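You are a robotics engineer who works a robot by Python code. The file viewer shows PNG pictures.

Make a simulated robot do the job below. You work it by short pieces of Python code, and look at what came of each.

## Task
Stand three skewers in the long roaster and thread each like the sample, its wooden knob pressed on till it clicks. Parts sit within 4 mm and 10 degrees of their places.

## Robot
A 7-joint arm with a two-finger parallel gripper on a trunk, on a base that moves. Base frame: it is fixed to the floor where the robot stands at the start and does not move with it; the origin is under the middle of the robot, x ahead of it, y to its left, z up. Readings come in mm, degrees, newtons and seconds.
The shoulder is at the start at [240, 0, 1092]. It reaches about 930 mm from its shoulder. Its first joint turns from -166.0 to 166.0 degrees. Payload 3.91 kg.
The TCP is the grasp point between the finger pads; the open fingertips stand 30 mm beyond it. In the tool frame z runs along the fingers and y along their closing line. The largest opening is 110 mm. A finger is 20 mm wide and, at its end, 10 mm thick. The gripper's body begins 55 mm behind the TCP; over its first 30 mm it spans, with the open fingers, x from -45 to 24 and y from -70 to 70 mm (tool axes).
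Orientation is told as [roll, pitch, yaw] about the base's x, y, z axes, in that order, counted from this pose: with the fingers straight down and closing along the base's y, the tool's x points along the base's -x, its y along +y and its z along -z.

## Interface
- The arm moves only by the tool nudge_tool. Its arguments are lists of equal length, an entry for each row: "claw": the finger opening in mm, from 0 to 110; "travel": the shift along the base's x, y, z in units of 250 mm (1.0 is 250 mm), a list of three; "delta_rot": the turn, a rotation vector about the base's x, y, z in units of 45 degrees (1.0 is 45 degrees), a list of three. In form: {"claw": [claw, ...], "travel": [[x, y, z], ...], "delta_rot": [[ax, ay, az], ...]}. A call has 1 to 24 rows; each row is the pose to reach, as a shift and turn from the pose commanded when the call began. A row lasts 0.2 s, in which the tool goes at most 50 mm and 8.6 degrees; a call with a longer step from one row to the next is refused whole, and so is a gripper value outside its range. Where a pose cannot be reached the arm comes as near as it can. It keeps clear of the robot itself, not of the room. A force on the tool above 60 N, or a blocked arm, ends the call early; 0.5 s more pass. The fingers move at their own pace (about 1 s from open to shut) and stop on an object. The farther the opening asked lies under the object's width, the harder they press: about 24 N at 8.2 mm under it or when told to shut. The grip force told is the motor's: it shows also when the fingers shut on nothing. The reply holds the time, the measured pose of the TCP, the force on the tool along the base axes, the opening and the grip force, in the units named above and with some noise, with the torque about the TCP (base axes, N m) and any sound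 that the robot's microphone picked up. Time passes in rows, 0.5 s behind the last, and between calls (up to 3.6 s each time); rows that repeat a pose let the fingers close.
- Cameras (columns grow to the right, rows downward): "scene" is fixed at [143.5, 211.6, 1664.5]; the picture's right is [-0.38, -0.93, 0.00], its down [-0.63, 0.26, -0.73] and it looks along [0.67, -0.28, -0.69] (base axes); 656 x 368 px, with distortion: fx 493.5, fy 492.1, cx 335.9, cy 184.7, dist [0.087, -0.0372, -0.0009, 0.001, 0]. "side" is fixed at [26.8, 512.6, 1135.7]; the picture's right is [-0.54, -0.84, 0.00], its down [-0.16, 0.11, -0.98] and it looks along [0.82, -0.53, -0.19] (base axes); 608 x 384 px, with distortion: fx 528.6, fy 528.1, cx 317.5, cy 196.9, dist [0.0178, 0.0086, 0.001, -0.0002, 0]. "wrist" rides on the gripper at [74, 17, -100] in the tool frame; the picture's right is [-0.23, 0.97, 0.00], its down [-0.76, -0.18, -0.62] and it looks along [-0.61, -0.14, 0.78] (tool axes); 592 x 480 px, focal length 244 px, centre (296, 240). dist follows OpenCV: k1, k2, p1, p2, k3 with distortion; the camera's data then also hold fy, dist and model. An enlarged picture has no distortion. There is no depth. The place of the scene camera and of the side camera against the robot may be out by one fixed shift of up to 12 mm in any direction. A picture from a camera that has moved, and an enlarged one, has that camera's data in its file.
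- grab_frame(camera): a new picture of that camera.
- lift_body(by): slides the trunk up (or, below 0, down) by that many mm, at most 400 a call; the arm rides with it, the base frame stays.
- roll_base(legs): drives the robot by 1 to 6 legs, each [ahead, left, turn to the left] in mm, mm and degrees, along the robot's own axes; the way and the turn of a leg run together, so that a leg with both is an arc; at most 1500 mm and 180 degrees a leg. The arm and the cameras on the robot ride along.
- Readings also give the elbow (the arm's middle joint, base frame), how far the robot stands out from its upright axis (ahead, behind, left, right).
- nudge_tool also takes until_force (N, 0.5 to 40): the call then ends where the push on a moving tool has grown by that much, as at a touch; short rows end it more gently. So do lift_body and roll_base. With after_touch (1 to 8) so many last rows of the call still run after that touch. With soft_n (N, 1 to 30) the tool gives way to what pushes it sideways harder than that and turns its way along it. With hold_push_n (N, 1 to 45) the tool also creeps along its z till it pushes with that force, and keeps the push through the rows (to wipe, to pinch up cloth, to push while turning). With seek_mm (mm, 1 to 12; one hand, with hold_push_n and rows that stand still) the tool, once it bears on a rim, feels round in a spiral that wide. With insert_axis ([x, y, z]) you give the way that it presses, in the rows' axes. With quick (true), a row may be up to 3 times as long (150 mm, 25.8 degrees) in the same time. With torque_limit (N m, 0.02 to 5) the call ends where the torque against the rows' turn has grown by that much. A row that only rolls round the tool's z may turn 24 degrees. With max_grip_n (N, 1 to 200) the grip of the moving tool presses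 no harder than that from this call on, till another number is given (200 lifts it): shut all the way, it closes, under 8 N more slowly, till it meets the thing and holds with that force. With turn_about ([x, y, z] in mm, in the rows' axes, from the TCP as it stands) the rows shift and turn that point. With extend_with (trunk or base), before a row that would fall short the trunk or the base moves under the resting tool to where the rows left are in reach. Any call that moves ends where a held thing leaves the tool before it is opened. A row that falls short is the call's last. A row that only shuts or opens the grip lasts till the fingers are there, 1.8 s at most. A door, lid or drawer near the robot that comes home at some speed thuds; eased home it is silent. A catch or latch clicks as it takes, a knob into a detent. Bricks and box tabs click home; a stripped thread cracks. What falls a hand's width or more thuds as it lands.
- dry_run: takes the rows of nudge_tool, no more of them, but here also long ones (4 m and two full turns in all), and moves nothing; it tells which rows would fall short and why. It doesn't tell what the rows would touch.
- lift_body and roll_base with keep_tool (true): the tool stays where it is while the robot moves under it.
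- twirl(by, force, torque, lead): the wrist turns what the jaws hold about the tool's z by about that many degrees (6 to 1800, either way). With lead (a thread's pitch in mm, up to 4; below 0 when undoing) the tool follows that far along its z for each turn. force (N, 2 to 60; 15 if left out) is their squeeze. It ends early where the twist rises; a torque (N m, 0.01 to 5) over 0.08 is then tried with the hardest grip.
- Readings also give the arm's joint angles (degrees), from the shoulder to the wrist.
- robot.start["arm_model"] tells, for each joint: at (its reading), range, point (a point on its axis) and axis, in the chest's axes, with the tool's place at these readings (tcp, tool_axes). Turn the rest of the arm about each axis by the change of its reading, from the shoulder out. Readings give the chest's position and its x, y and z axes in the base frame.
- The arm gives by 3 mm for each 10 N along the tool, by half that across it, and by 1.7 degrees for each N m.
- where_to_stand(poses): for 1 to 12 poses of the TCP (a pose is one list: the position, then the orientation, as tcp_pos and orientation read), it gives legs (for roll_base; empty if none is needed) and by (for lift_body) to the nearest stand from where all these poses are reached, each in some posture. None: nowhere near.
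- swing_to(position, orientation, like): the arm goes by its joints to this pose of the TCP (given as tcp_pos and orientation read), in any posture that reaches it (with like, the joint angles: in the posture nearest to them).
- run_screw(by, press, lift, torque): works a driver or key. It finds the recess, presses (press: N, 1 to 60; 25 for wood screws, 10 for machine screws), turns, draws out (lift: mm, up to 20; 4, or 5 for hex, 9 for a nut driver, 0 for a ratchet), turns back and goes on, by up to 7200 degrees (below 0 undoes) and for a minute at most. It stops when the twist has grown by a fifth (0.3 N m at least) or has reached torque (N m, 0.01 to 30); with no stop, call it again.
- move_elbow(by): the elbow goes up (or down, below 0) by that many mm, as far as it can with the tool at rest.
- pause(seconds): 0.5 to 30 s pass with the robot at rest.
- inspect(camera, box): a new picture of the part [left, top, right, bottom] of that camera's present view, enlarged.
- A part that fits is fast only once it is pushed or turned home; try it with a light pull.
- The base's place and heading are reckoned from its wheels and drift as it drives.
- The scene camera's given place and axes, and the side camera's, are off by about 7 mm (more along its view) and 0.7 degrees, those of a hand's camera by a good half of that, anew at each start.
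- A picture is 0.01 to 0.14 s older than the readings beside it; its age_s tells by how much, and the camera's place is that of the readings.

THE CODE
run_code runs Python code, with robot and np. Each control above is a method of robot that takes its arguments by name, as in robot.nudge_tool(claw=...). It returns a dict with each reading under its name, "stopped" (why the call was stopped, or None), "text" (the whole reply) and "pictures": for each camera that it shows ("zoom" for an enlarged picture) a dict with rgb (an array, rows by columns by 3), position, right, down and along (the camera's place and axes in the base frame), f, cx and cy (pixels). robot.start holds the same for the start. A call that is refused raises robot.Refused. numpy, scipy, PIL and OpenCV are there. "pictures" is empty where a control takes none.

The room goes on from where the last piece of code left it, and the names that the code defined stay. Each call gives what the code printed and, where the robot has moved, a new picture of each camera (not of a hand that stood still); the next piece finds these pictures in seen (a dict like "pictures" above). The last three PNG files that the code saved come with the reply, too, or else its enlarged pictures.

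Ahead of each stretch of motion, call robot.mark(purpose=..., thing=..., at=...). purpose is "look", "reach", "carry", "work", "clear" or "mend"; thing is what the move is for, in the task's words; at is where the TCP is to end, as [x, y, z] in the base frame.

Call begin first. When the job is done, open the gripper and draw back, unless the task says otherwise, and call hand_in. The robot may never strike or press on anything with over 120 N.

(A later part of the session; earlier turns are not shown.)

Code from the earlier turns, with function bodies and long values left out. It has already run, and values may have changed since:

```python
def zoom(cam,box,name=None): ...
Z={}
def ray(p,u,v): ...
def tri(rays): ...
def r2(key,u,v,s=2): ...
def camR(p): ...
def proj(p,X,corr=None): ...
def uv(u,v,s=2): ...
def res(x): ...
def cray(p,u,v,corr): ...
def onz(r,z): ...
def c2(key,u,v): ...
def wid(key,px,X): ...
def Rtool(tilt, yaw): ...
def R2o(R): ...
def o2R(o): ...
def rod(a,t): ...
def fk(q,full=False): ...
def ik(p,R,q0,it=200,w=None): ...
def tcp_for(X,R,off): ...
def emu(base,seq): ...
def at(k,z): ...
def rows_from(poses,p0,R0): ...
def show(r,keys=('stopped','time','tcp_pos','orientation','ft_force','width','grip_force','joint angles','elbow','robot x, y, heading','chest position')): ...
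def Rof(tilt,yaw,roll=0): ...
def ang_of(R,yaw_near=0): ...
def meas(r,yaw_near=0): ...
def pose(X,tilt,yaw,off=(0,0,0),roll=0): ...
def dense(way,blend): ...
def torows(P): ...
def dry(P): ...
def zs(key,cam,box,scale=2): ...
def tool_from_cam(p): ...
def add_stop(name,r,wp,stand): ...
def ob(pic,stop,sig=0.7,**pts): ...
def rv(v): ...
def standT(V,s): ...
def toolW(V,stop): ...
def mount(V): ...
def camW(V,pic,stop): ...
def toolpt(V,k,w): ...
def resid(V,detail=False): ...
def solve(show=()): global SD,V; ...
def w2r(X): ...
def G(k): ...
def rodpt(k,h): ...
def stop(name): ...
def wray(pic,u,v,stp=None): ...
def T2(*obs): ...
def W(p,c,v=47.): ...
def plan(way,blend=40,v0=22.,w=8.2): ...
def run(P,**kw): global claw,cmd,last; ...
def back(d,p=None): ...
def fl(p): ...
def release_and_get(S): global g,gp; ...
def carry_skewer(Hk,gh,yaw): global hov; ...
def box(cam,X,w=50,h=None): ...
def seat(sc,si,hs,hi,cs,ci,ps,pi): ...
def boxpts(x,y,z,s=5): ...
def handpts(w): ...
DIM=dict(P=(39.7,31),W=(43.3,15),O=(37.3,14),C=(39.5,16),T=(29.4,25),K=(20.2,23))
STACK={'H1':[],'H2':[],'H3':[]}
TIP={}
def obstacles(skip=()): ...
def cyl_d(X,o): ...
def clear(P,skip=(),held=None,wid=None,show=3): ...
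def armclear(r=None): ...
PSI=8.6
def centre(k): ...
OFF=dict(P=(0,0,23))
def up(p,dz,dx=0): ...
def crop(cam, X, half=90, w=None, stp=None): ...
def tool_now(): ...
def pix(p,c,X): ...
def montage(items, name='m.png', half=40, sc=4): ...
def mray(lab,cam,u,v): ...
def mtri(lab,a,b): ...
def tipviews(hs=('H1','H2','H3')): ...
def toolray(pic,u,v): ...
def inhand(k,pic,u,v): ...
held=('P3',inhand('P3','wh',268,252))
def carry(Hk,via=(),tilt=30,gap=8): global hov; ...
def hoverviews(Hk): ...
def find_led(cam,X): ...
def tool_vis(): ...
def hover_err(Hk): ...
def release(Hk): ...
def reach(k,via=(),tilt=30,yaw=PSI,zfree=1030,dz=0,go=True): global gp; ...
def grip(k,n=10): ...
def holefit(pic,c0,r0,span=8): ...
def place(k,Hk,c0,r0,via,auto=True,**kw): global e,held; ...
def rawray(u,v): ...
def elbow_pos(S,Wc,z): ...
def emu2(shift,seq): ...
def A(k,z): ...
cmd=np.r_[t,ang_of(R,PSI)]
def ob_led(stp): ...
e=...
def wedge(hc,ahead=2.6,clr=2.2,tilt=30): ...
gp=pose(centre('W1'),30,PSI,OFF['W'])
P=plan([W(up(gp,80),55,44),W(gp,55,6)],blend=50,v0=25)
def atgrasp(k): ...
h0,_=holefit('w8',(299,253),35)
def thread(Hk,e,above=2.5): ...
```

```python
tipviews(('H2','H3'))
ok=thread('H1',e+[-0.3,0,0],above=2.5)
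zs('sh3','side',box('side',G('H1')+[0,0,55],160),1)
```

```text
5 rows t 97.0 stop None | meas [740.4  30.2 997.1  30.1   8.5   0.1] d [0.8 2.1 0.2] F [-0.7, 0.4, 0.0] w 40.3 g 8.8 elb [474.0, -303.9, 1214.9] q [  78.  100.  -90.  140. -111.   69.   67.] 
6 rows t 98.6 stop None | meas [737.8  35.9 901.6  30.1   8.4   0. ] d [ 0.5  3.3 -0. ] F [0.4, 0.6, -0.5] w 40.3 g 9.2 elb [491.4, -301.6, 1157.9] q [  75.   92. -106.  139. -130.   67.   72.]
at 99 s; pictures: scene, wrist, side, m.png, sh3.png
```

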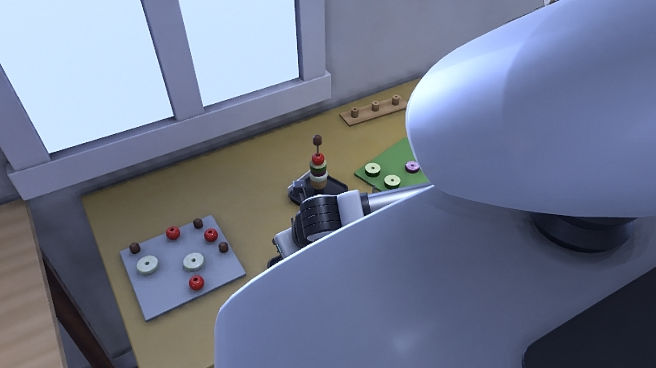

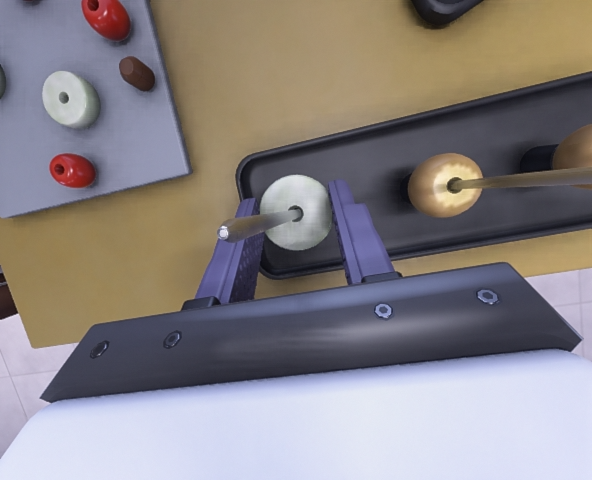

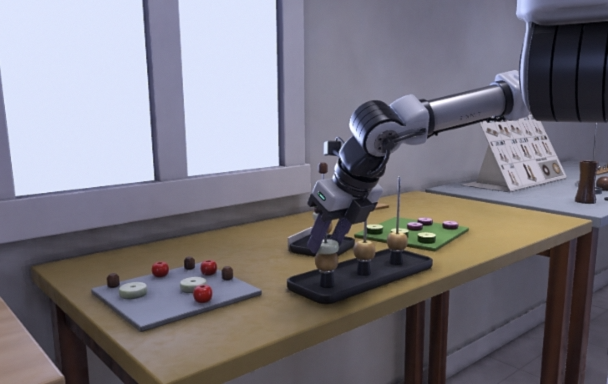

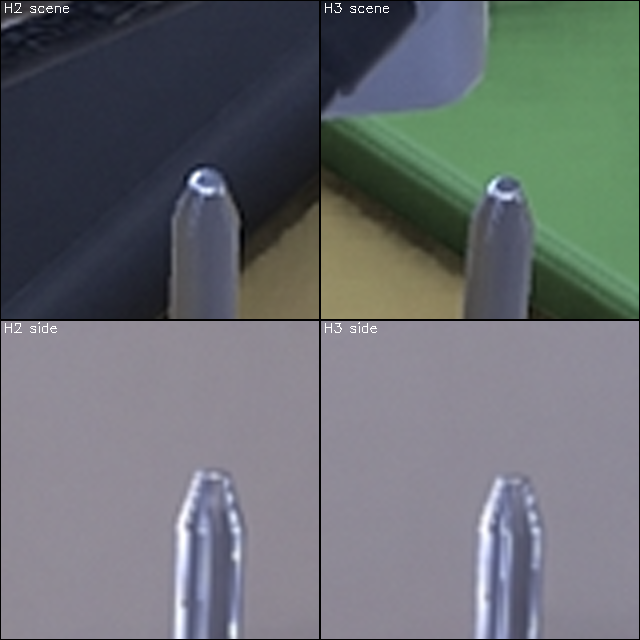

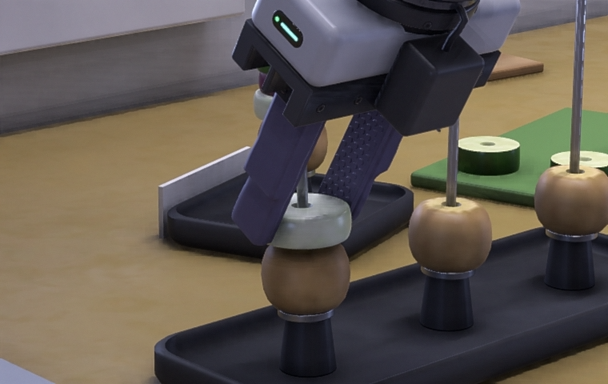

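```python
for h,a,b in(('H2',(206,181),(213,474)),('H3',(503,188),(511,479))):
    TIP[h],e=mtri(h,a,b);print(h,TIP[h].round(1),(TIP[h]-G(h)).round(1),e)
def pick(k,via,n=10,**kw):
    if not reach(k,via=via,**kw): return
    t,R=tool_vis();c=R.T@(centre(k)-t);az=min((t+R@[s*10,0,30])[2] for s in(1,-1));print('part in tool',c.round(1),'plan',np.round(OFF[k[0]],1),'apex z',round(az,1))
    d=R@(c-OFF[k[0]])
    if abs(d[2])<1.8 and np.abs(d[:2]).max()<3: grip(k,n)
    else: print('OFF',d.round(1));zs('wh','wrist',[226,155,366,265],1)
release('H1')
pick('W2',[[810,170,1010]])
```

```text
H2 [756.2 -56.9 977.9] [ -3.8  -1.8 144.7] 0.01
H3 [ 769.3 -143.6  977.9] [ -4.1   0.5 144.7] 0.1
1 rows t 99.4 stop None | meas [737.7  36.  901.7  30.1   8.4   0. ] d [0.4 3.4 0.1] F [-0.3, 1.1, -0.1] w 55.3 g 0.1 elb [491.4, -301.6, 1157.9] q [  75.   92. -106.  139. -130.   67.   72.] {'mean force': [-0.18, 0.09, -0.09]}
clearance [('H1W1', (3.6, 1)), ('H1', (10.7, 1)), ('H1P2', (12.4, 1))] zmin 811.4
17 rows t 103.5 stop None | meas [872.4 322.4 842.3  30.1   8.5   0. ] d [ 0.7  1.3 -0.1] F [0.3, -0.6, 0.6] w 55.3 g 0.2 elb [684.3, -27.3, 1126.5] q [  20.   87. -108.   93. -125.   67.   84.] 
arm [(68, 'H1'), (104, 'H2')]
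led one [False, True] [-0.11  0.35 -0.66]
part in tool [-5.4  0.7 25.3] plan [-5.1  0.  26.7] apex z 810.4
1 rows t 104.7 stop None | meas [872.4 322.2 842.2  30.1   8.5   0. ] d [ 0.7  1.1 -0.2] F [0.4, -0.3, -0.3] w 42.4 g 9.1 elb [684.3, -27.3, 1126.5] q [  20.   87. -108.   93. -125.   67.   84.] {'mean force': [-0.24, 0.06, 0.22]}
at 105 s; pictures: scene, wrist, side, wh.png
```

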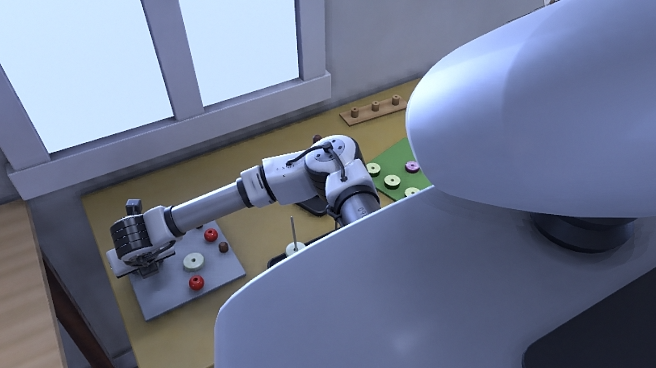

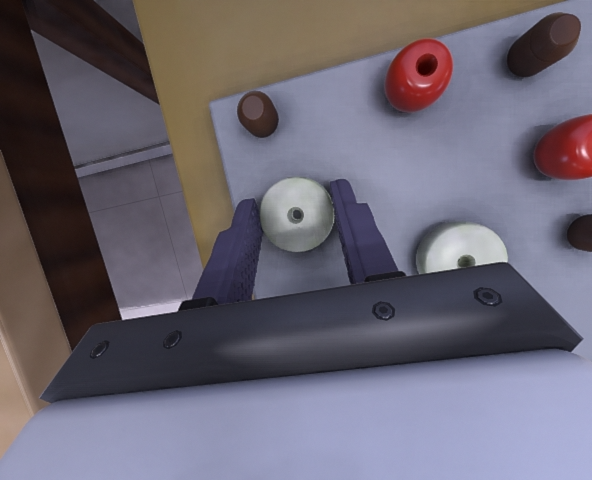

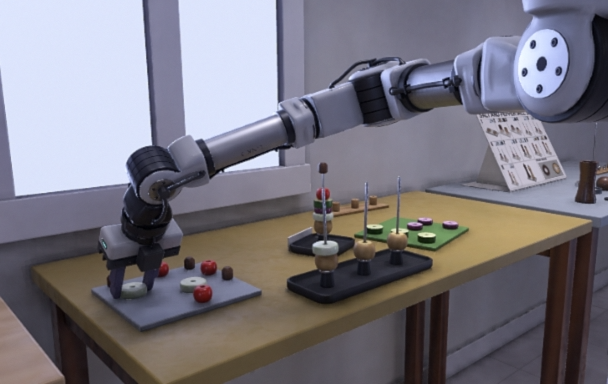

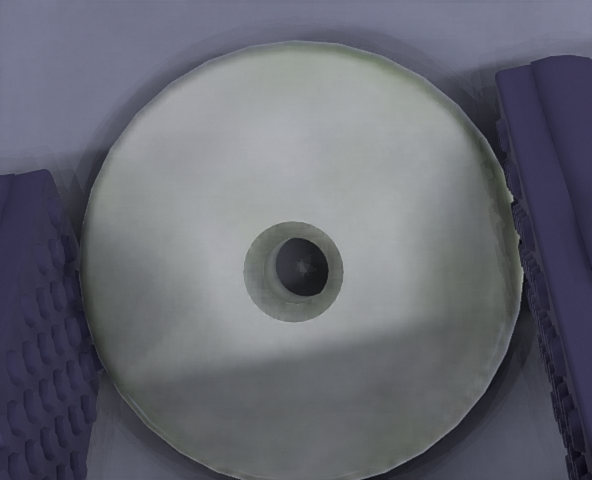

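```python
ok=place('W2','H2',(293,271),50,[[790,120,1025]],auto=False)
```

```text
shift [0.9 0.4 0. ]
hole [293.1 271.4  50.1] held [-4.9 -0.  26.3]
clearance [('H2', (7.9, 14)), ('K1', (27.2, 1)), ('H1', (33.9, 11))] zmin 815.6
14 rows t 108.0 stop None | meas [ 747.7  -56.1 1019.    30.2    8.5   -0.1] d [0.3 2.2 0.4] F [-0.2, 0.1, 0.9] w 42.4 g 9.7 elb [395.9, -327.8, 1220.7] q [  92.  100.  -86.  136. -103.   64.   49.] 
arm [(184, 'H2'), (199, 'H1')]
hole now [293.  271.1  50.1]
led both [ 0.33 -0.85 -0.35] 0.14 [np.int32(18), np.int32(32)]
tip - hole [-0.69 -0.9  -7.89] | tool-cmd [ 0.63  0.92 -0.13] | tip px [325. 266.] side px of centre [301. 194.] tip [304. 247.]
HOLD
at 108 s; pictures: scene, wrist, side, wh2.png, sh2.png
```

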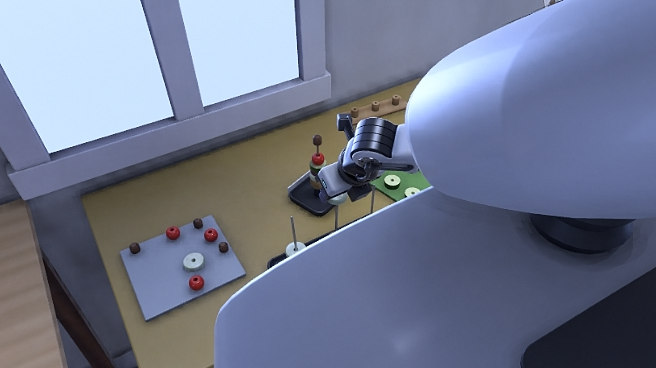

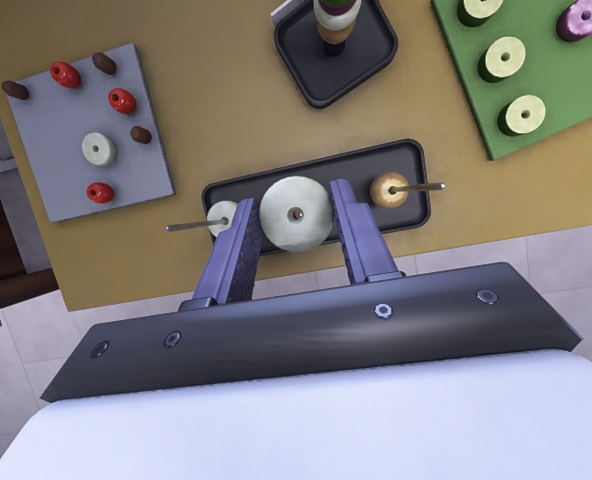

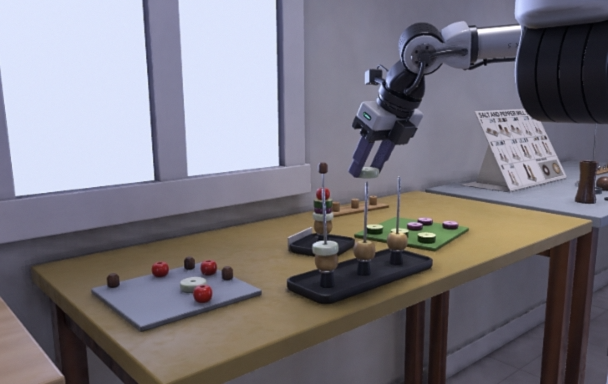

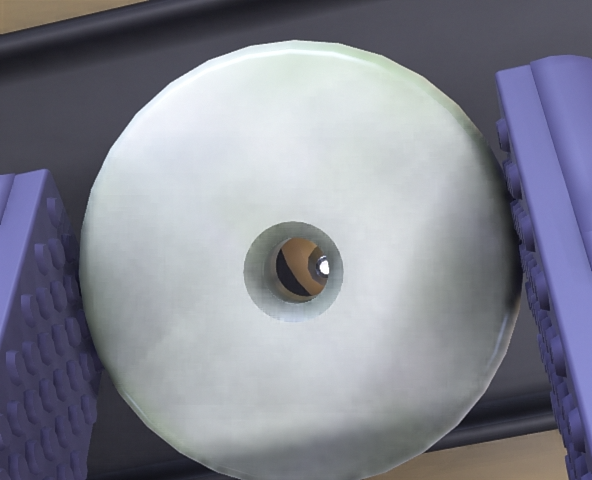

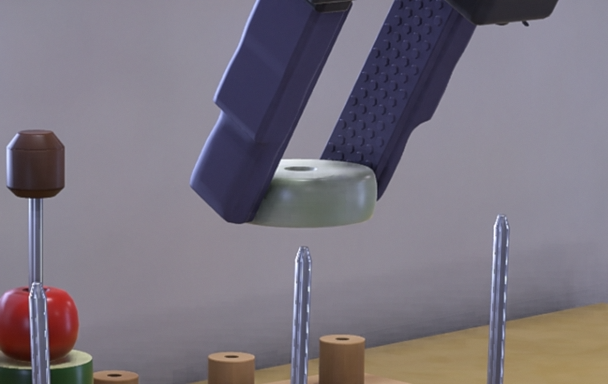

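```python
if thread('H2',e):
    zs('sh3','side',box('side',G('H2')+[0,0,55],160),1)
    release('H2')
    pick('W3',[[800,120,1025]],zfree=1035)
```

```text
5 rows t 109.5 stop None | meas [745.9 -58.4 997.7  29.9   8.5  -0.1] d [-0.8  0.8 -0. ] F [-1.0, -0.6, -0.7] w 42.4 g 9.3 elb [392.7, -330.6, 1209.7] q [  92.   98.  -90.  137. -106.   63.   50.] 
6 rows t 111.0 stop None | meas [749.8 -55.3 902.6  29.9   8.5  -0.1] d [-0.7  2.   0.1] F [0.3, 0.4, 0.5] w 42.4 g 9.8 elb [408.5, -332.6, 1146.1] q [  90.   90. -104.  135. -124.   60.   53.] 
1 rows t 111.8 stop None | meas [749.9 -55.2 902.8  29.9   8.5  -0.1] d [-0.6  2.1  0.3] F [-0.4, -0.9, -0.6] w 55.6 g 0.0 elb [408.5, -332.6, 1146.1] q [  90.   90. -104.  135. -124.   60.   53.] {'mean force': [0.26, -0.1, -0.1]}
clearance [('H2W2', (3.1, 1)), ('H2', (10.8, 1)), ('H2P1', (13.0, 1))] zmin 811.3
17 rows t 115.7 stop None | meas [842.3 233.7 841.8  29.9   8.4  -0.1] d [ 0.6  2.4 -0.5] F [0.8, 0.5, -0.5] w 55.6 g 0.1 elb [662.1, -112.3, 1142.6] q [  34.   90. -110.  109. -129.   66.   87.] 
arm [(47, 'H1'), (87, 'H2')]
led one [False, True] [-0.33 -0.67 -0.46]
part in tool [-5.   1.5 25.8] plan [-5.1  0.  26.7] apex z 810.4
1 rows t 116.9 stop None | meas [842.4 233.7 841.7  29.9   8.4  -0.1] d [ 0.7  2.4 -0.6] F [0.3, -0.3, 0.2] w 42.1 g 8.5 elb [661.4, -113.9, 1140.6] q [  34.   90. -110.  109. -129.   66.   87.] {'mean force': [0.22, -0.02, -0.09]}
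at 117 s; pictures: scene, wrist, side, sh3.png, wh.png
```

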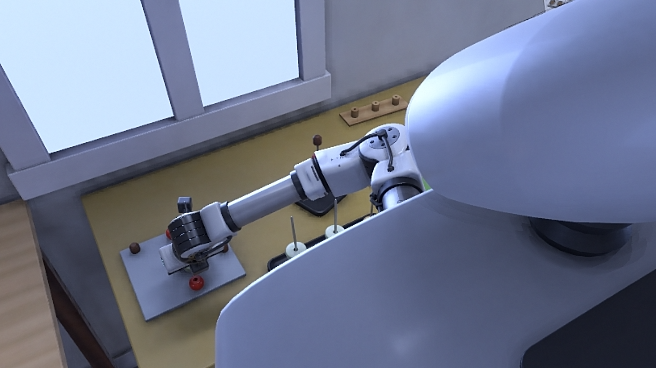

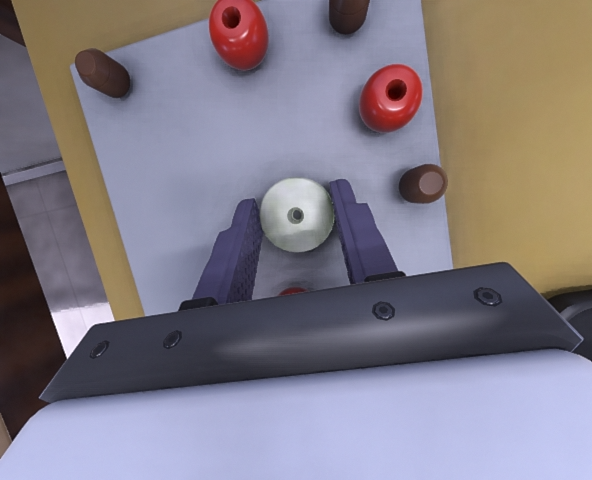

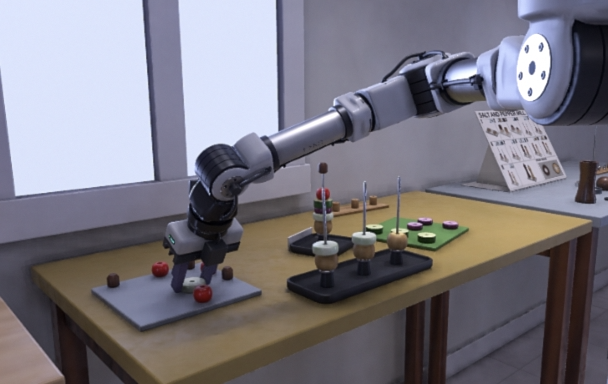

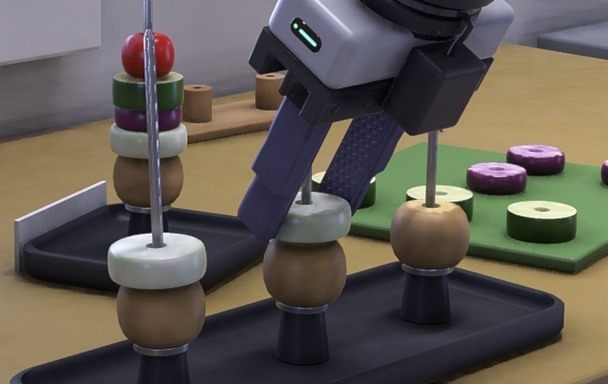

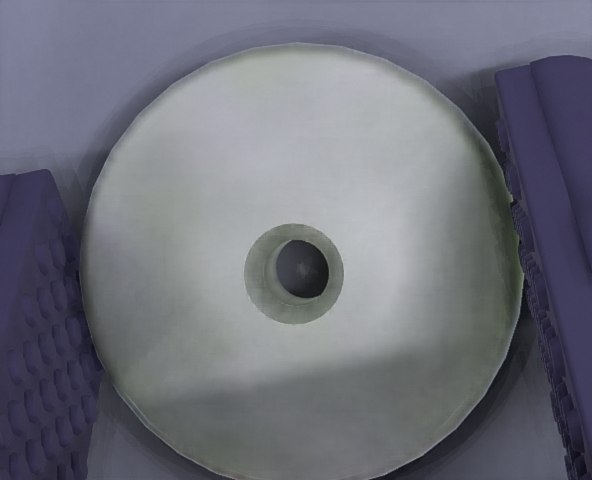

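```python
cmd[1]+=1.0;cmd[2]-=0.4
tipviews(('H1','H2'))
ok=place('W3','H3',(294,273),50,[[795,110,1025]],auto=False)
```

```text
shift [0.3 2.2 0. ]
hole [293.4 273.5  50.1] held [-5.  -0.  26.1]
clearance [('H3', (7.9, 15)), ('T1', (22.3, 2)), ('K3', (25.8, 1))] zmin 815.0
15 rows t 120.3 stop None | meas [ 760.7 -144.9 1019.9   30.1    8.3   -0.2] d [-0.   0.   1.4] F [-0.7, 0.4, -1.0] w 42.0 g 8.4 elb [345.7, -339.6, 1208.7] q [100.  98. -87. 128. -97.  61.  31.] 
arm [(184, 'H3'), (199, 'H2')]
hole now [293.3 273.3  50. ]
led both [-0.07 -0.44 -0.  ] 0.12 [np.int32(18), np.int32(33)]
tip - hole [-1.18  0.93 -9.33] | tool-cmd [ 1.12 -0.86  1.31] | tip px [310. 272.] side px of centre [308. 190.] tip [307. 245.]
HOLD
at 120 s; pictures: scene, wrist, side, m.png, wh2.png, sh2.png
```

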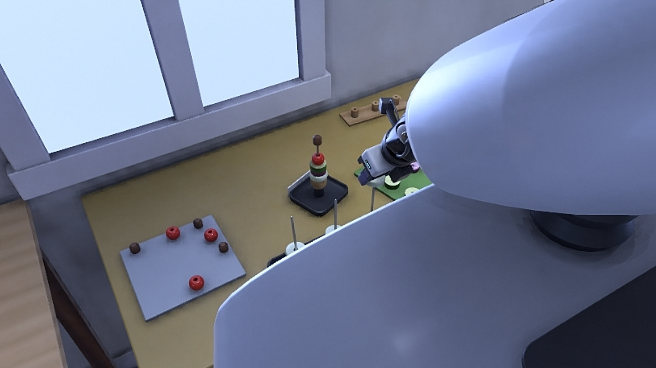

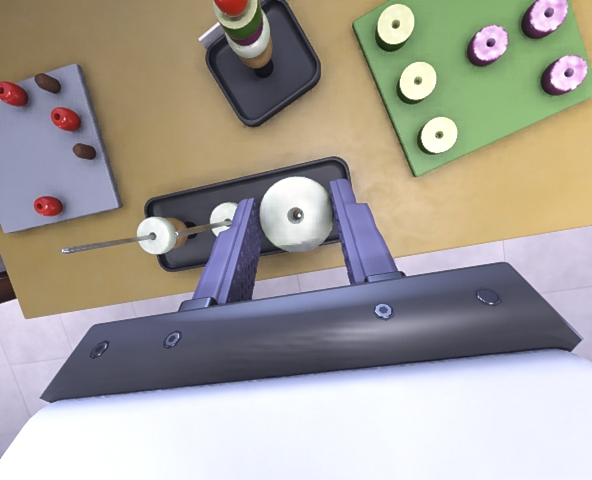

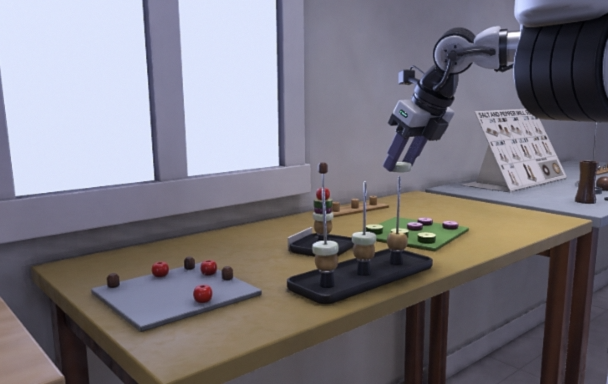

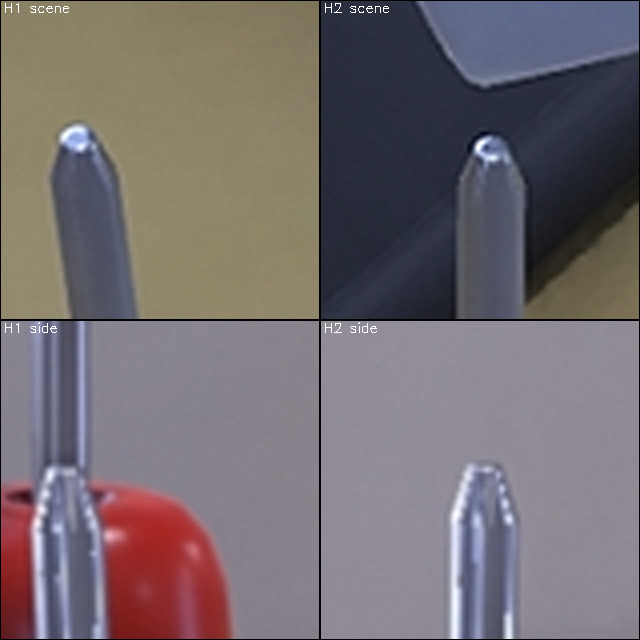

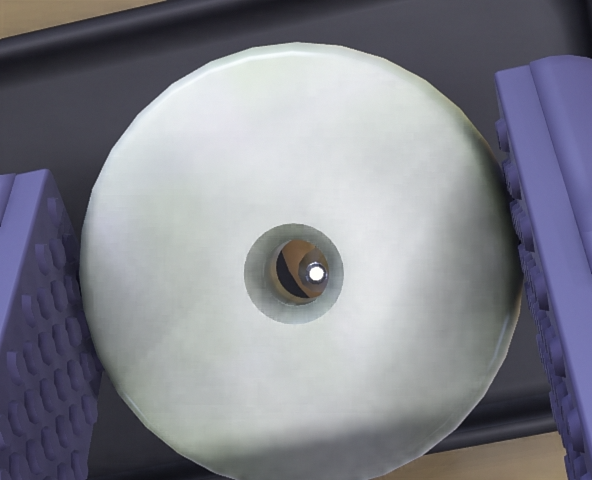

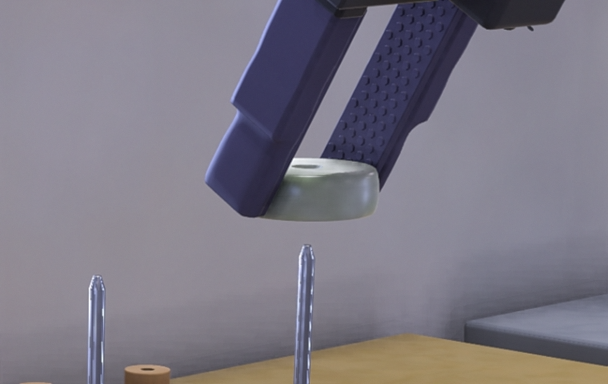

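```python
def settip(h,a,b):
    TIP[h],e_=mtri(h,a,b);print(h,TIP[h].round(1),(TIP[h]-G(h)).round(1),e_)
settip('H1',(77,138),(63,470));settip('H2',(489,148),(483,467))
def seen_err(Hk,u,v):
    t,R=tool_vis();o,d=toolray('wh2',u,v);X=onz((t+R@o,R@d),TIP[Hk][2]);c=t+R@held[1]-[0,0,DIM[held[0][0]][1]/2]
    print('seen tip - est',(X-TIP[Hk]).round(2),'err',(X-c).round(2));return X-c
e=seen_err('H3',316,272)
if thread('H3',e):
    zs('sh3','side',box('side',G('H2')+[0,0,55],160),1)
    release('H3')
    pick('O3',[[850,-290,1000]],yaw=-15)
```

```text
H1 [750.9  38.9 977.8] [  4.1   5.1 144.6] 0.13
H2 [760.4 -55.7 977.9] [  0.4  -0.6 144.8] 0.04
led both [-0.07 -0.44 -0.  ] 0.12 [np.int32(18), np.int32(33)]
seen tip - est [-0.06 -0.67  0.  ] err [-1.24  0.26 -9.33]
5 rows t 121.8 stop None | meas [ 758.5 -142.4  997.6   30.1    8.3   -0.2] d [-1.   2.3  1.4] F [0.5, 0.6, -0.1] w 42.0 g 8.9 elb [342.9, -341.2, 1198.7] q [ 100.   96.  -90.  129. -101.   60.   32.] 
6 rows t 123.4 stop None | meas [ 765.6 -145.9  901.5   30.1    8.3   -0.2] d [ 2.1 -0.8  0.5] F [0.9, 0.4, -0.3] w 42.0 g 8.5 elb [358.7, -341.0, 1145.9] q [  98.   90. -102.  126. -114.   54.   35.] 
1 rows t 124.2 stop None | meas [ 765.1 -145.5  901.4   30.1    8.3   -0.2] d [ 1.6 -0.4  0.4] F [0.0, -0.5, 0.0] w 55.1 g 0.1 elb [358.7, -341.0, 1145.9] q [  98.   90. -103.  126. -114.   54.   35.] {'mean force': [-0.2, 0.01, -0.04]}
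clearance [('H3W3', (3.4, 1)), ('H3', (11.0, 1)), ('H3P3', (12.0, 1))] zmin 811.4
16 rows t 127.9 stop None | meas [ 891.9 -421.5  844.2   30.   -15.2   -0.2] d [0.9 1.1 1.8] F [0.5, 0.2, 0.7] w 49.2 g 0.0 elb [447.2, -315.1, 1095.7] q [  83.   82. -100.   68.  -99.   48.   11.] 
arm [(182, 'H3'), (265, 'H2')]
led one [False, True] [ 0.14  0.18 -0.18]
part in tool [-7.1  1.2 27.5] plan [-5.5  0.  27. ] apex z 812.6
1 rows t 129.4 stop None | meas [ 891.9 -421.5  844.2   30.   -15.2   -0.2] d [0.9 1.1 1.8] F [0.7, -0.7, 0.6] w 36.7 g 9.6 elb [447.2, -315.1, 1095.7] q [  83.   82. -100.   68.  -99.   48.   11.] {'mean force': [0.08, 0.0, -0.15]}
at 129 s; pictures: scene, wrist, side, sh3.png, wh.png
```

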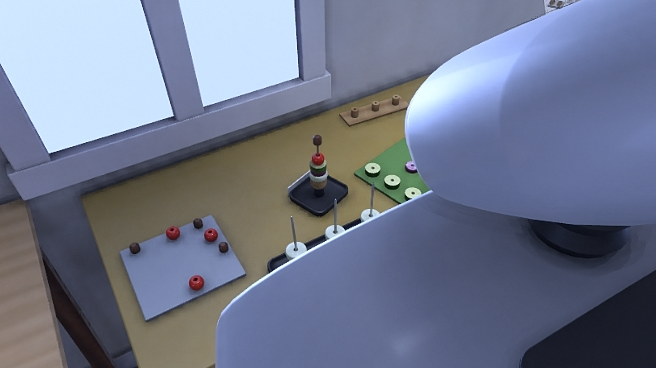

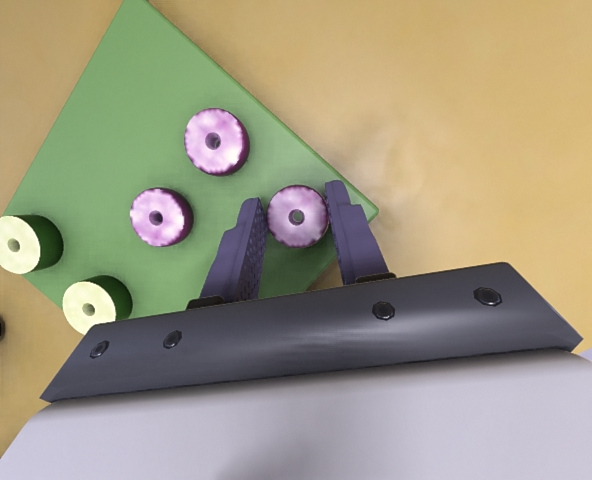

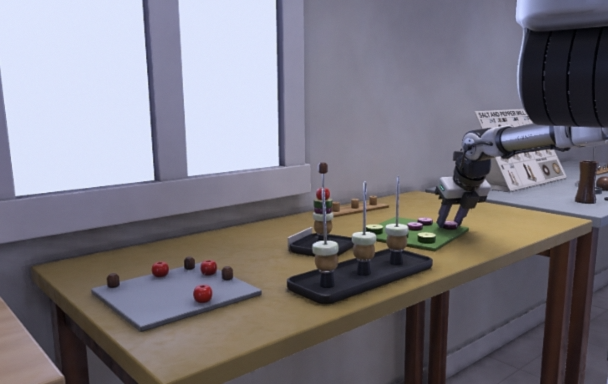

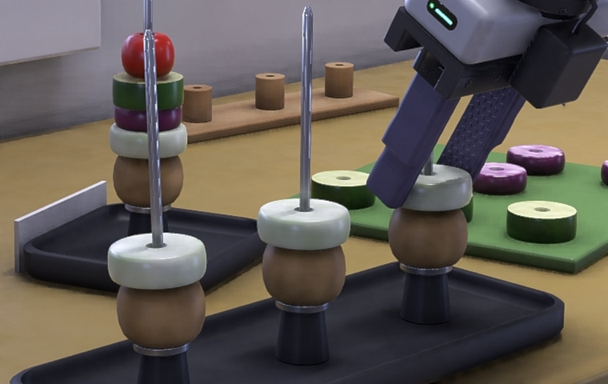

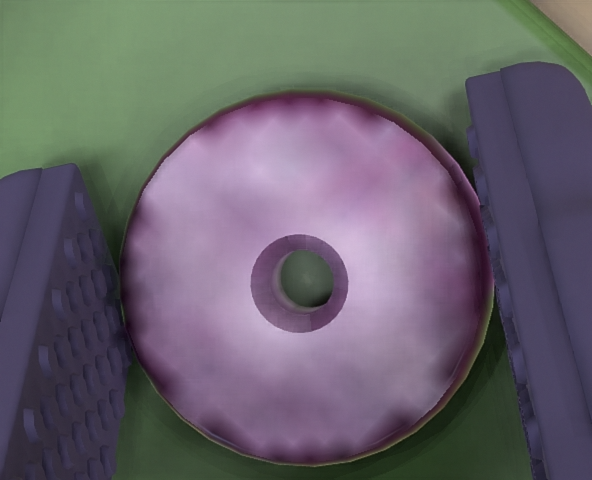

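```python
cmd[2]+=0.6
tipviews()
ok=place('O3','H1',(299,283),49,[[815,-230,1020]],auto=False)
```

```text
shift [0.1 1.  0. ]
hole [299.  283.1  49. ] held [-7.2 -0.  27.7]
clearance [('H1', (7.8, 17)), ('O2', (20.2, 1)), ('H2', (31.2, 14))] zmin 814.0
17 rows t 133.8 stop None | meas [ 743.9   37.6 1021.2   30.1    8.9   -0.2] d [ 0.5 -0.1  0.8] F [-0.1, 0.1, -1.0] w 36.7 g 9.5 elb [473.3, -293.9, 1261.4] q [  78.  107.  -87.  139. -105.   65.   68.] 
arm [(182, 'H1'), (199, 'H2')]
hole now [298.9 282.9  49. ]
led both [-0.4  -0.66  0.16] 0.1 [np.int32(13), np.int32(35)]
tip - hole [-0.02  1.02 -7.84] | tool-cmd [-0.04 -0.98 -0.18] | tip px [311. 271.] side px of centre [307. 198.] tip [304. 252.]
HOLD
at 134 s; pictures: scene, wrist, side, m.png, wh2.png, sh2.png
```

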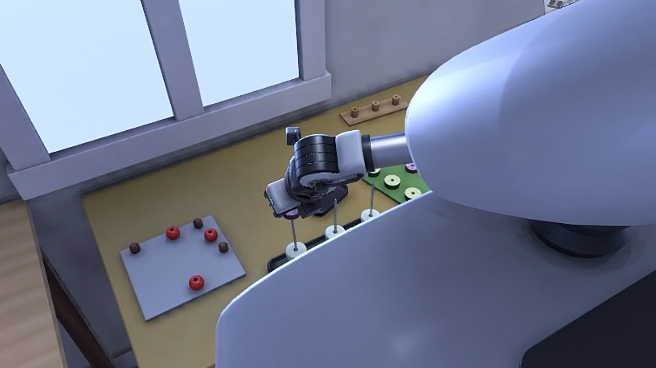

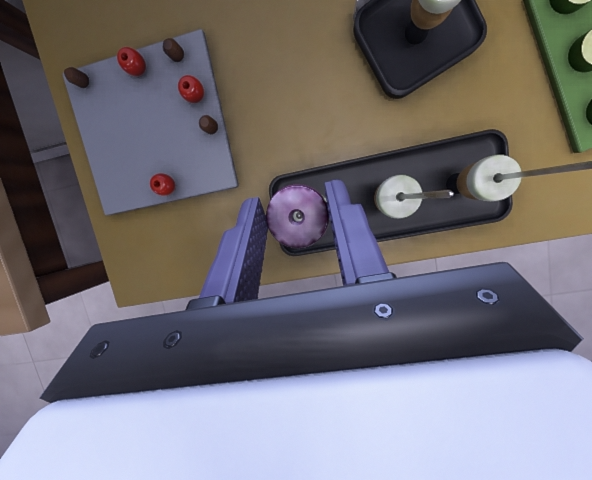

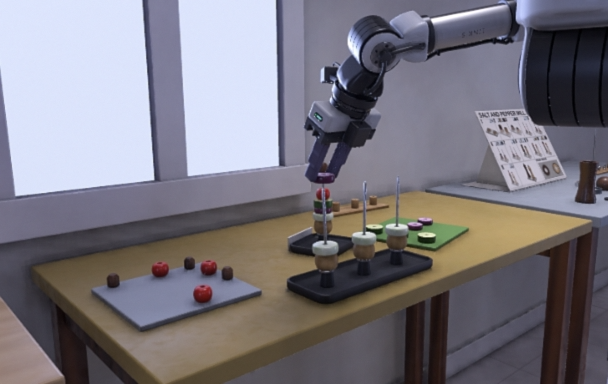

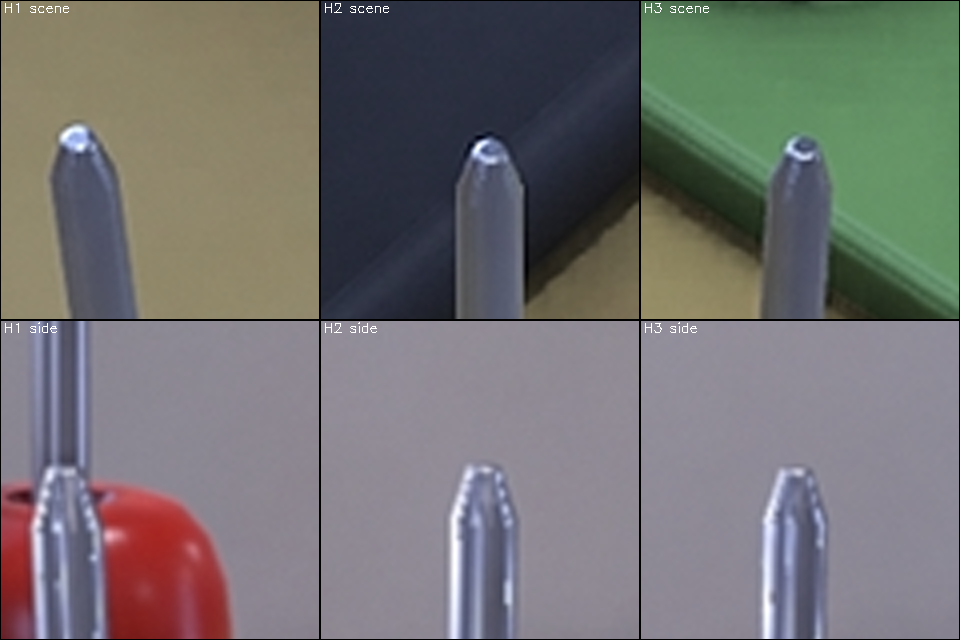

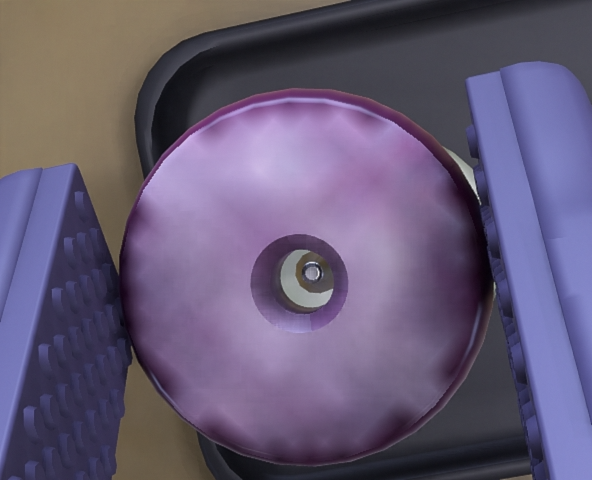

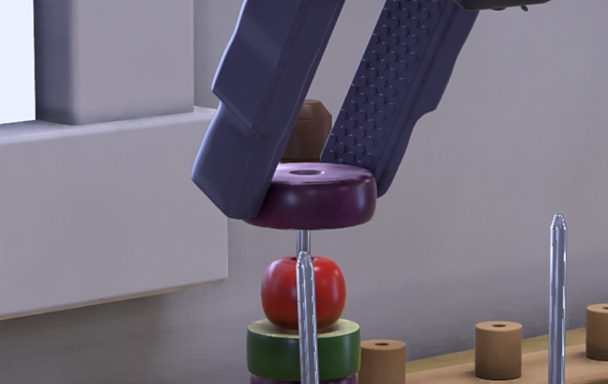

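```python
settip('H2',(488,150),(483,468));settip('H3',(801,148),(795,470))
OFF['O']=wedge(7,3.0,2.0)
e=seen_err('H1',312,272)
if thread('H1',e):
    zs('sh3','side',box('side',G('H2')+[0,0,55],160),1)
    release('H1')
    pick('O1',[[840,-200,1020]],yaw=-22,zfree=1035)
```

```text
H2 [760.3 -55.6 977.9] [  0.3  -0.5 144.7] 0.02
H3 [ 773.9 -144.   978. ] [  0.5   0.1 144.8] 0.08
led both [-0.4  -0.66  0.16] 0.1 [np.int32(13), np.int32(35)]
seen tip - est [-0.11 -0.14  0.  ] err [-0.13  0.89 -7.84]
5 rows t 135.3 stop None | meas [743.9  38.7 999.5  30.1   8.9  -0.2] d [ 0.7  0.1 -0.1] F [-0.7, -0.5, -0.1] w 36.7 g 9.1 elb [481.1, -291.9, 1248.3] q [  77.  106.  -91.  139. -109.   65.   70.] 
6 rows t 137.0 stop None | meas [740.8  34.2 918.7  30.1   8.9  -0.2] d [ 1.6  0.7 -0.7] F [-0.4, 0.6, -0.3] w 36.7 g 9.2 elb [492.4, -298.9, 1193.8] q [  75.   98. -104.  139. -125.   63.   73.] 
1 rows t 138.0 stop None | meas [740.8  33.7 918.7  30.1   8.9  -0.2] d [ 1.6  0.2 -0.7] F [0.3, -0.7, -0.4] w 48.8 g 0.0 elb [492.4, -298.9, 1193.8] q [  75.   98. -104.  139. -125.   63.   73.] {'mean force': [-0.36, -0.11, -0.14]}
clearance [('H1O3', (3.0, 1)), ('O2', (9.0, 19)), ('H1', (12.3, 1))] zmin 811.2
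NOT RUN 19
at 138 s; pictures: scene, wrist, side, sh3.png
```

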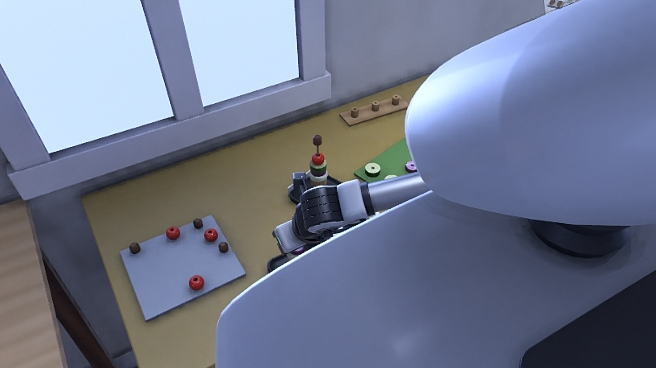

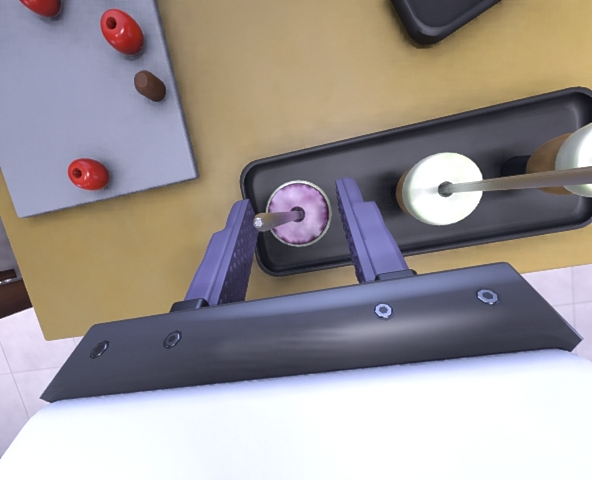

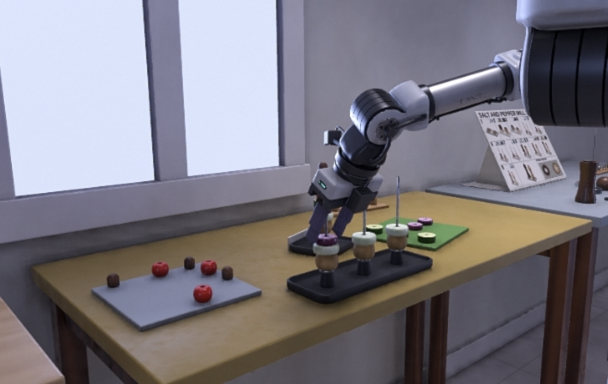

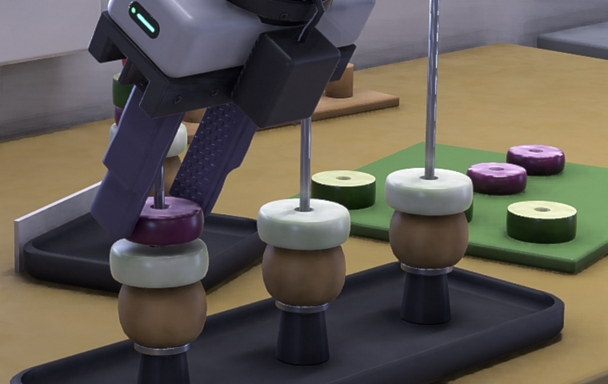

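```python
_obst=obstacles
def obstacles(skip=()): return [o for o in _obst(skip) if not(o[0][:1]=='H' and o[0][2:]==held[0])]
pick('O1',[[840,-200,1020]],yaw=-22,zfree=1035)
```

```text
clearance [('O2', (9.0, 19)), ('H1', (12.3, 1)), ('H1W1', (13.9, 1))] zmin 811.2
19 rows t 142.2 stop None | meas [ 929.6 -344.1  841.7   30.1  -22.2   -0.1] d [ 0.5 -2.1 -0.5] F [0.5, 0.1, 0.3] w 48.8 g 0.0 elb [485.8, -302.4, 1113.1] q [  77.   85. -104.   74. -109.   49.   36.] 
arm [(105, 'H3'), (173, 'sampleK')]
led one [False, True] [-0.02 -0.17  0.53]
part in tool [-6.8 -1.1 26.6] plan [-4.9  0.  27.2] apex z 811.7
1 rows t 143.5 stop None | meas [ 929.6 -344.1  841.7   30.1  -22.2   -0.2] d [ 0.5 -2.1 -0.5] F [-0.6, 0.6, -0.5] w 35.9 g 9.7 elb [485.8, -302.4, 1113.1] q [  77.   85. -104.   74. -109.   49.   37.] {'mean force': [0.05, -0.15, 0.14]}
at 144 s; pictures: scene, wrist, side, wh.png
```

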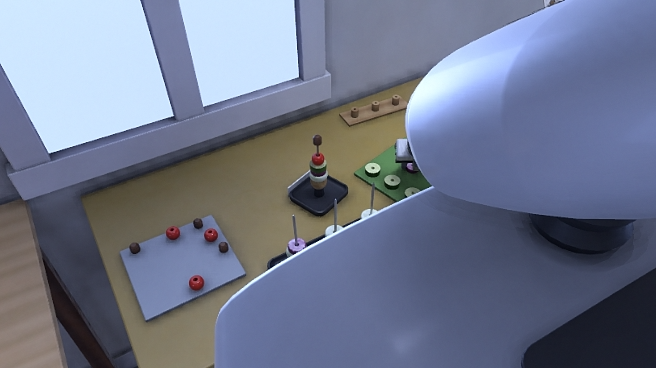

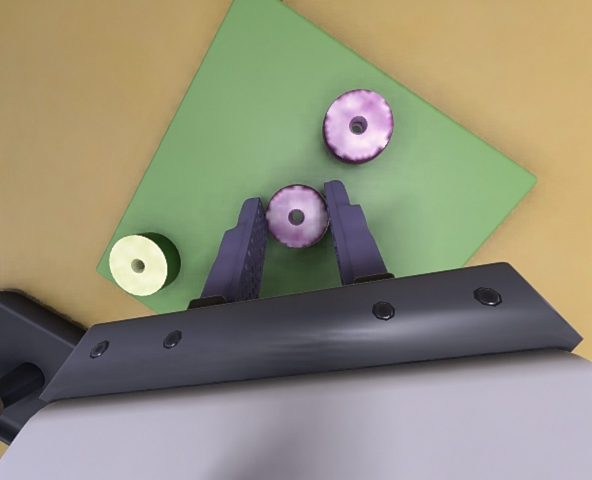

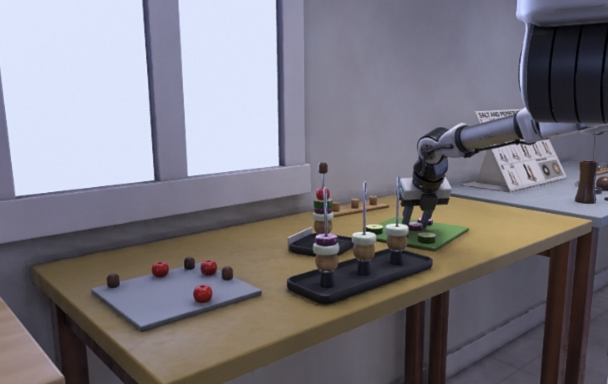

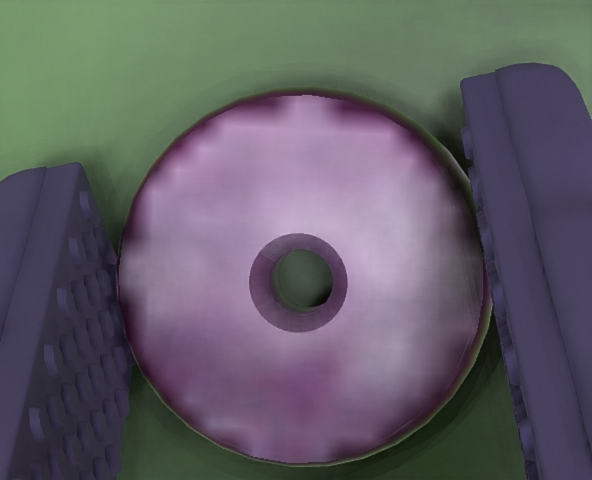

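```python
ok=place('O1','H2',(298,282),49,[[830,-215,1020]],auto=False)
```

```text
shift [-0.1 -1.   0. ]
hole [297.8 282.4  49.4] held [-6.3  0.1 26.4]
clearance [('H2', (7.9, 13)), ('O2', (11.8, 1)), ('C2', (29.0, 1))] zmin 815.0
13 rows t 146.5 stop None | meas [ 754.   -56.6 1017.1   30.     8.2   -0.2] d [ 1.3  0.1 -1.8] F [0.3, -0.8, 0.4] w 35.8 g 9.1 elb [399.0, -323.4, 1246.2] q [  91.  104.  -89.  135. -102.   60.   50.] 
arm [(180, 'H2'), (195, 'H1')]
hole now [297.9 282.1  49.2]
led both [0.04 0.1  1.21] 0.06 [np.int32(17), np.int32(31)]
tip - hole [-1.61  0.34 -6.97] | tool-cmd [ 1.6  -0.24 -1.03] | tip px [316. 285.] side px of centre [302. 197.] tip [303. 245.]
HOLD
at 147 s; pictures: scene, wrist, side, wh2.png, sh2.png
```

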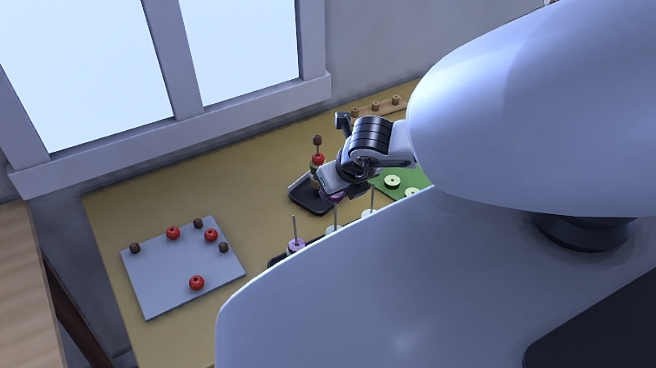

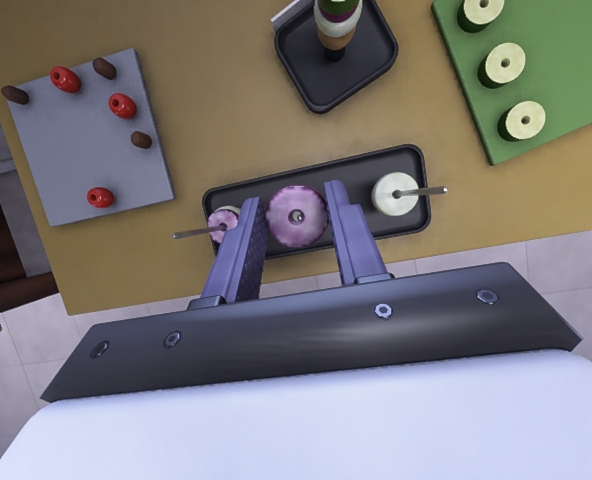

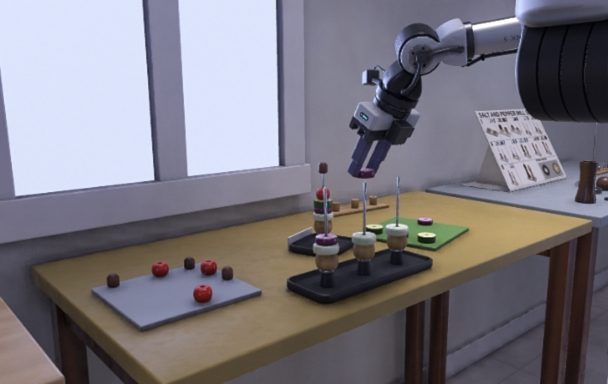

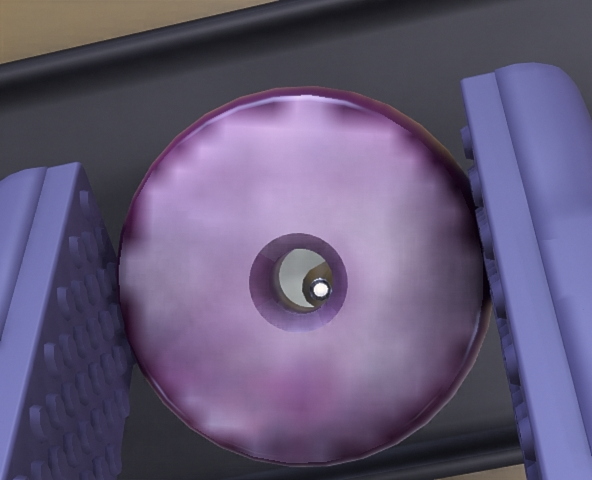

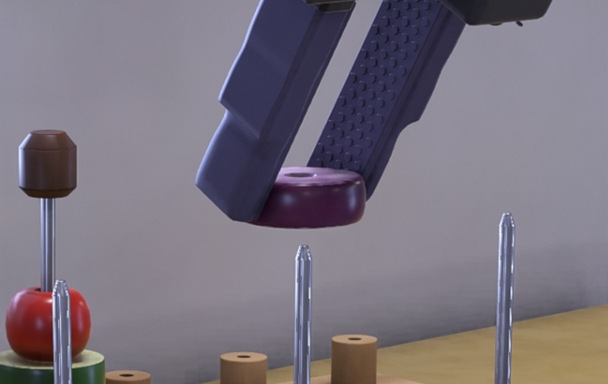

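```python
e=seen_err('H2',320,289)
OFF['O']=wedge(7,3.6,2.0)
if thread('H2',e,above=2):
    zs('sh3','side',box('side',G('H2')+[0,0,55],160),1)
    release('H2')
    pick('O2',[[860,-250,1015]],yaw=-15,zfree=1035)
```

```text
led both [0.04 0.1  1.21] 0.06 [np.int32(17), np.int32(31)]
seen tip - est [-0.49 -0.42  0.  ] err [-2.1  -0.08 -6.97]
5 rows t 147.9 stop None | meas [752.6 -56.1 998.5  30.    8.2  -0.3] d [ 2.   0.7 -0.4] F [-0.3, 0.6, 0.6] w 35.8 g 9.2 elb [400.4, -328.9, 1237.0] q [  91.  103.  -92.  136. -106.   59.   51.] 
6 rows t 149.5 stop None | meas [751.4 -55.4 918.4  30.    8.2  -0.3] d [1.1 0.9 0.2] F [-0.8, 0.9, 0.0] w 35.8 g 9.0 elb [415.7, -332.7, 1182.0] q [  89.   96. -104.  135. -121.   57.   55.] 
1 rows t 150.3 stop None | meas [751.3 -55.1 918.5  30.    8.7  -0.2] d [1.  1.2 0.3] F [1.1, 0.2, 0.2] w 48.9 g 0.0 elb [415.7, -332.7, 1182.0] q [  89.   96. -104.  135. -121.   57.   55.] {'mean force': [-0.26, 0.28, 0.16]}
clearance [('H2W2', (12.9, 1)), ('H2', (13.3, 1)), ('H1', (21.5, 1))] zmin 811.1
18 rows t 154.3 stop None | meas [ 951.  -399.9  842.    30.   -14.9    0. ] d [ 1.  -2.4 -0.1] F [0.7, -0.2, -0.2] w 48.9 g 0.1 elb [508.9, -284.2, 1100.7] q [  72.   82. -100.   56.  -96.   48.    9.] 
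arm [(148, 'H3'), (224, 'sample')]
led one [False, True] [ 0.54  0.6  -0.08]
part in tool [-6.8 -1.2 26.1] plan [-4.4  0.  27.5] apex z 811.1
1 rows t 155.6 stop None | meas [ 950.9 -400.   842.    30.   -14.9    0. ] d [ 0.9 -2.5 -0.1] F [1.2, 0.0, 0.1] w 36.7 g 8.0 elb [508.9, -284.2, 1100.7] q [  72.   82. -100.   56.  -96.   48.    9.] {'mean force': [-0.13, -0.23, 0.19]}
at 156 s; pictures: scene, wrist, side, sh3.png, wh.png
```

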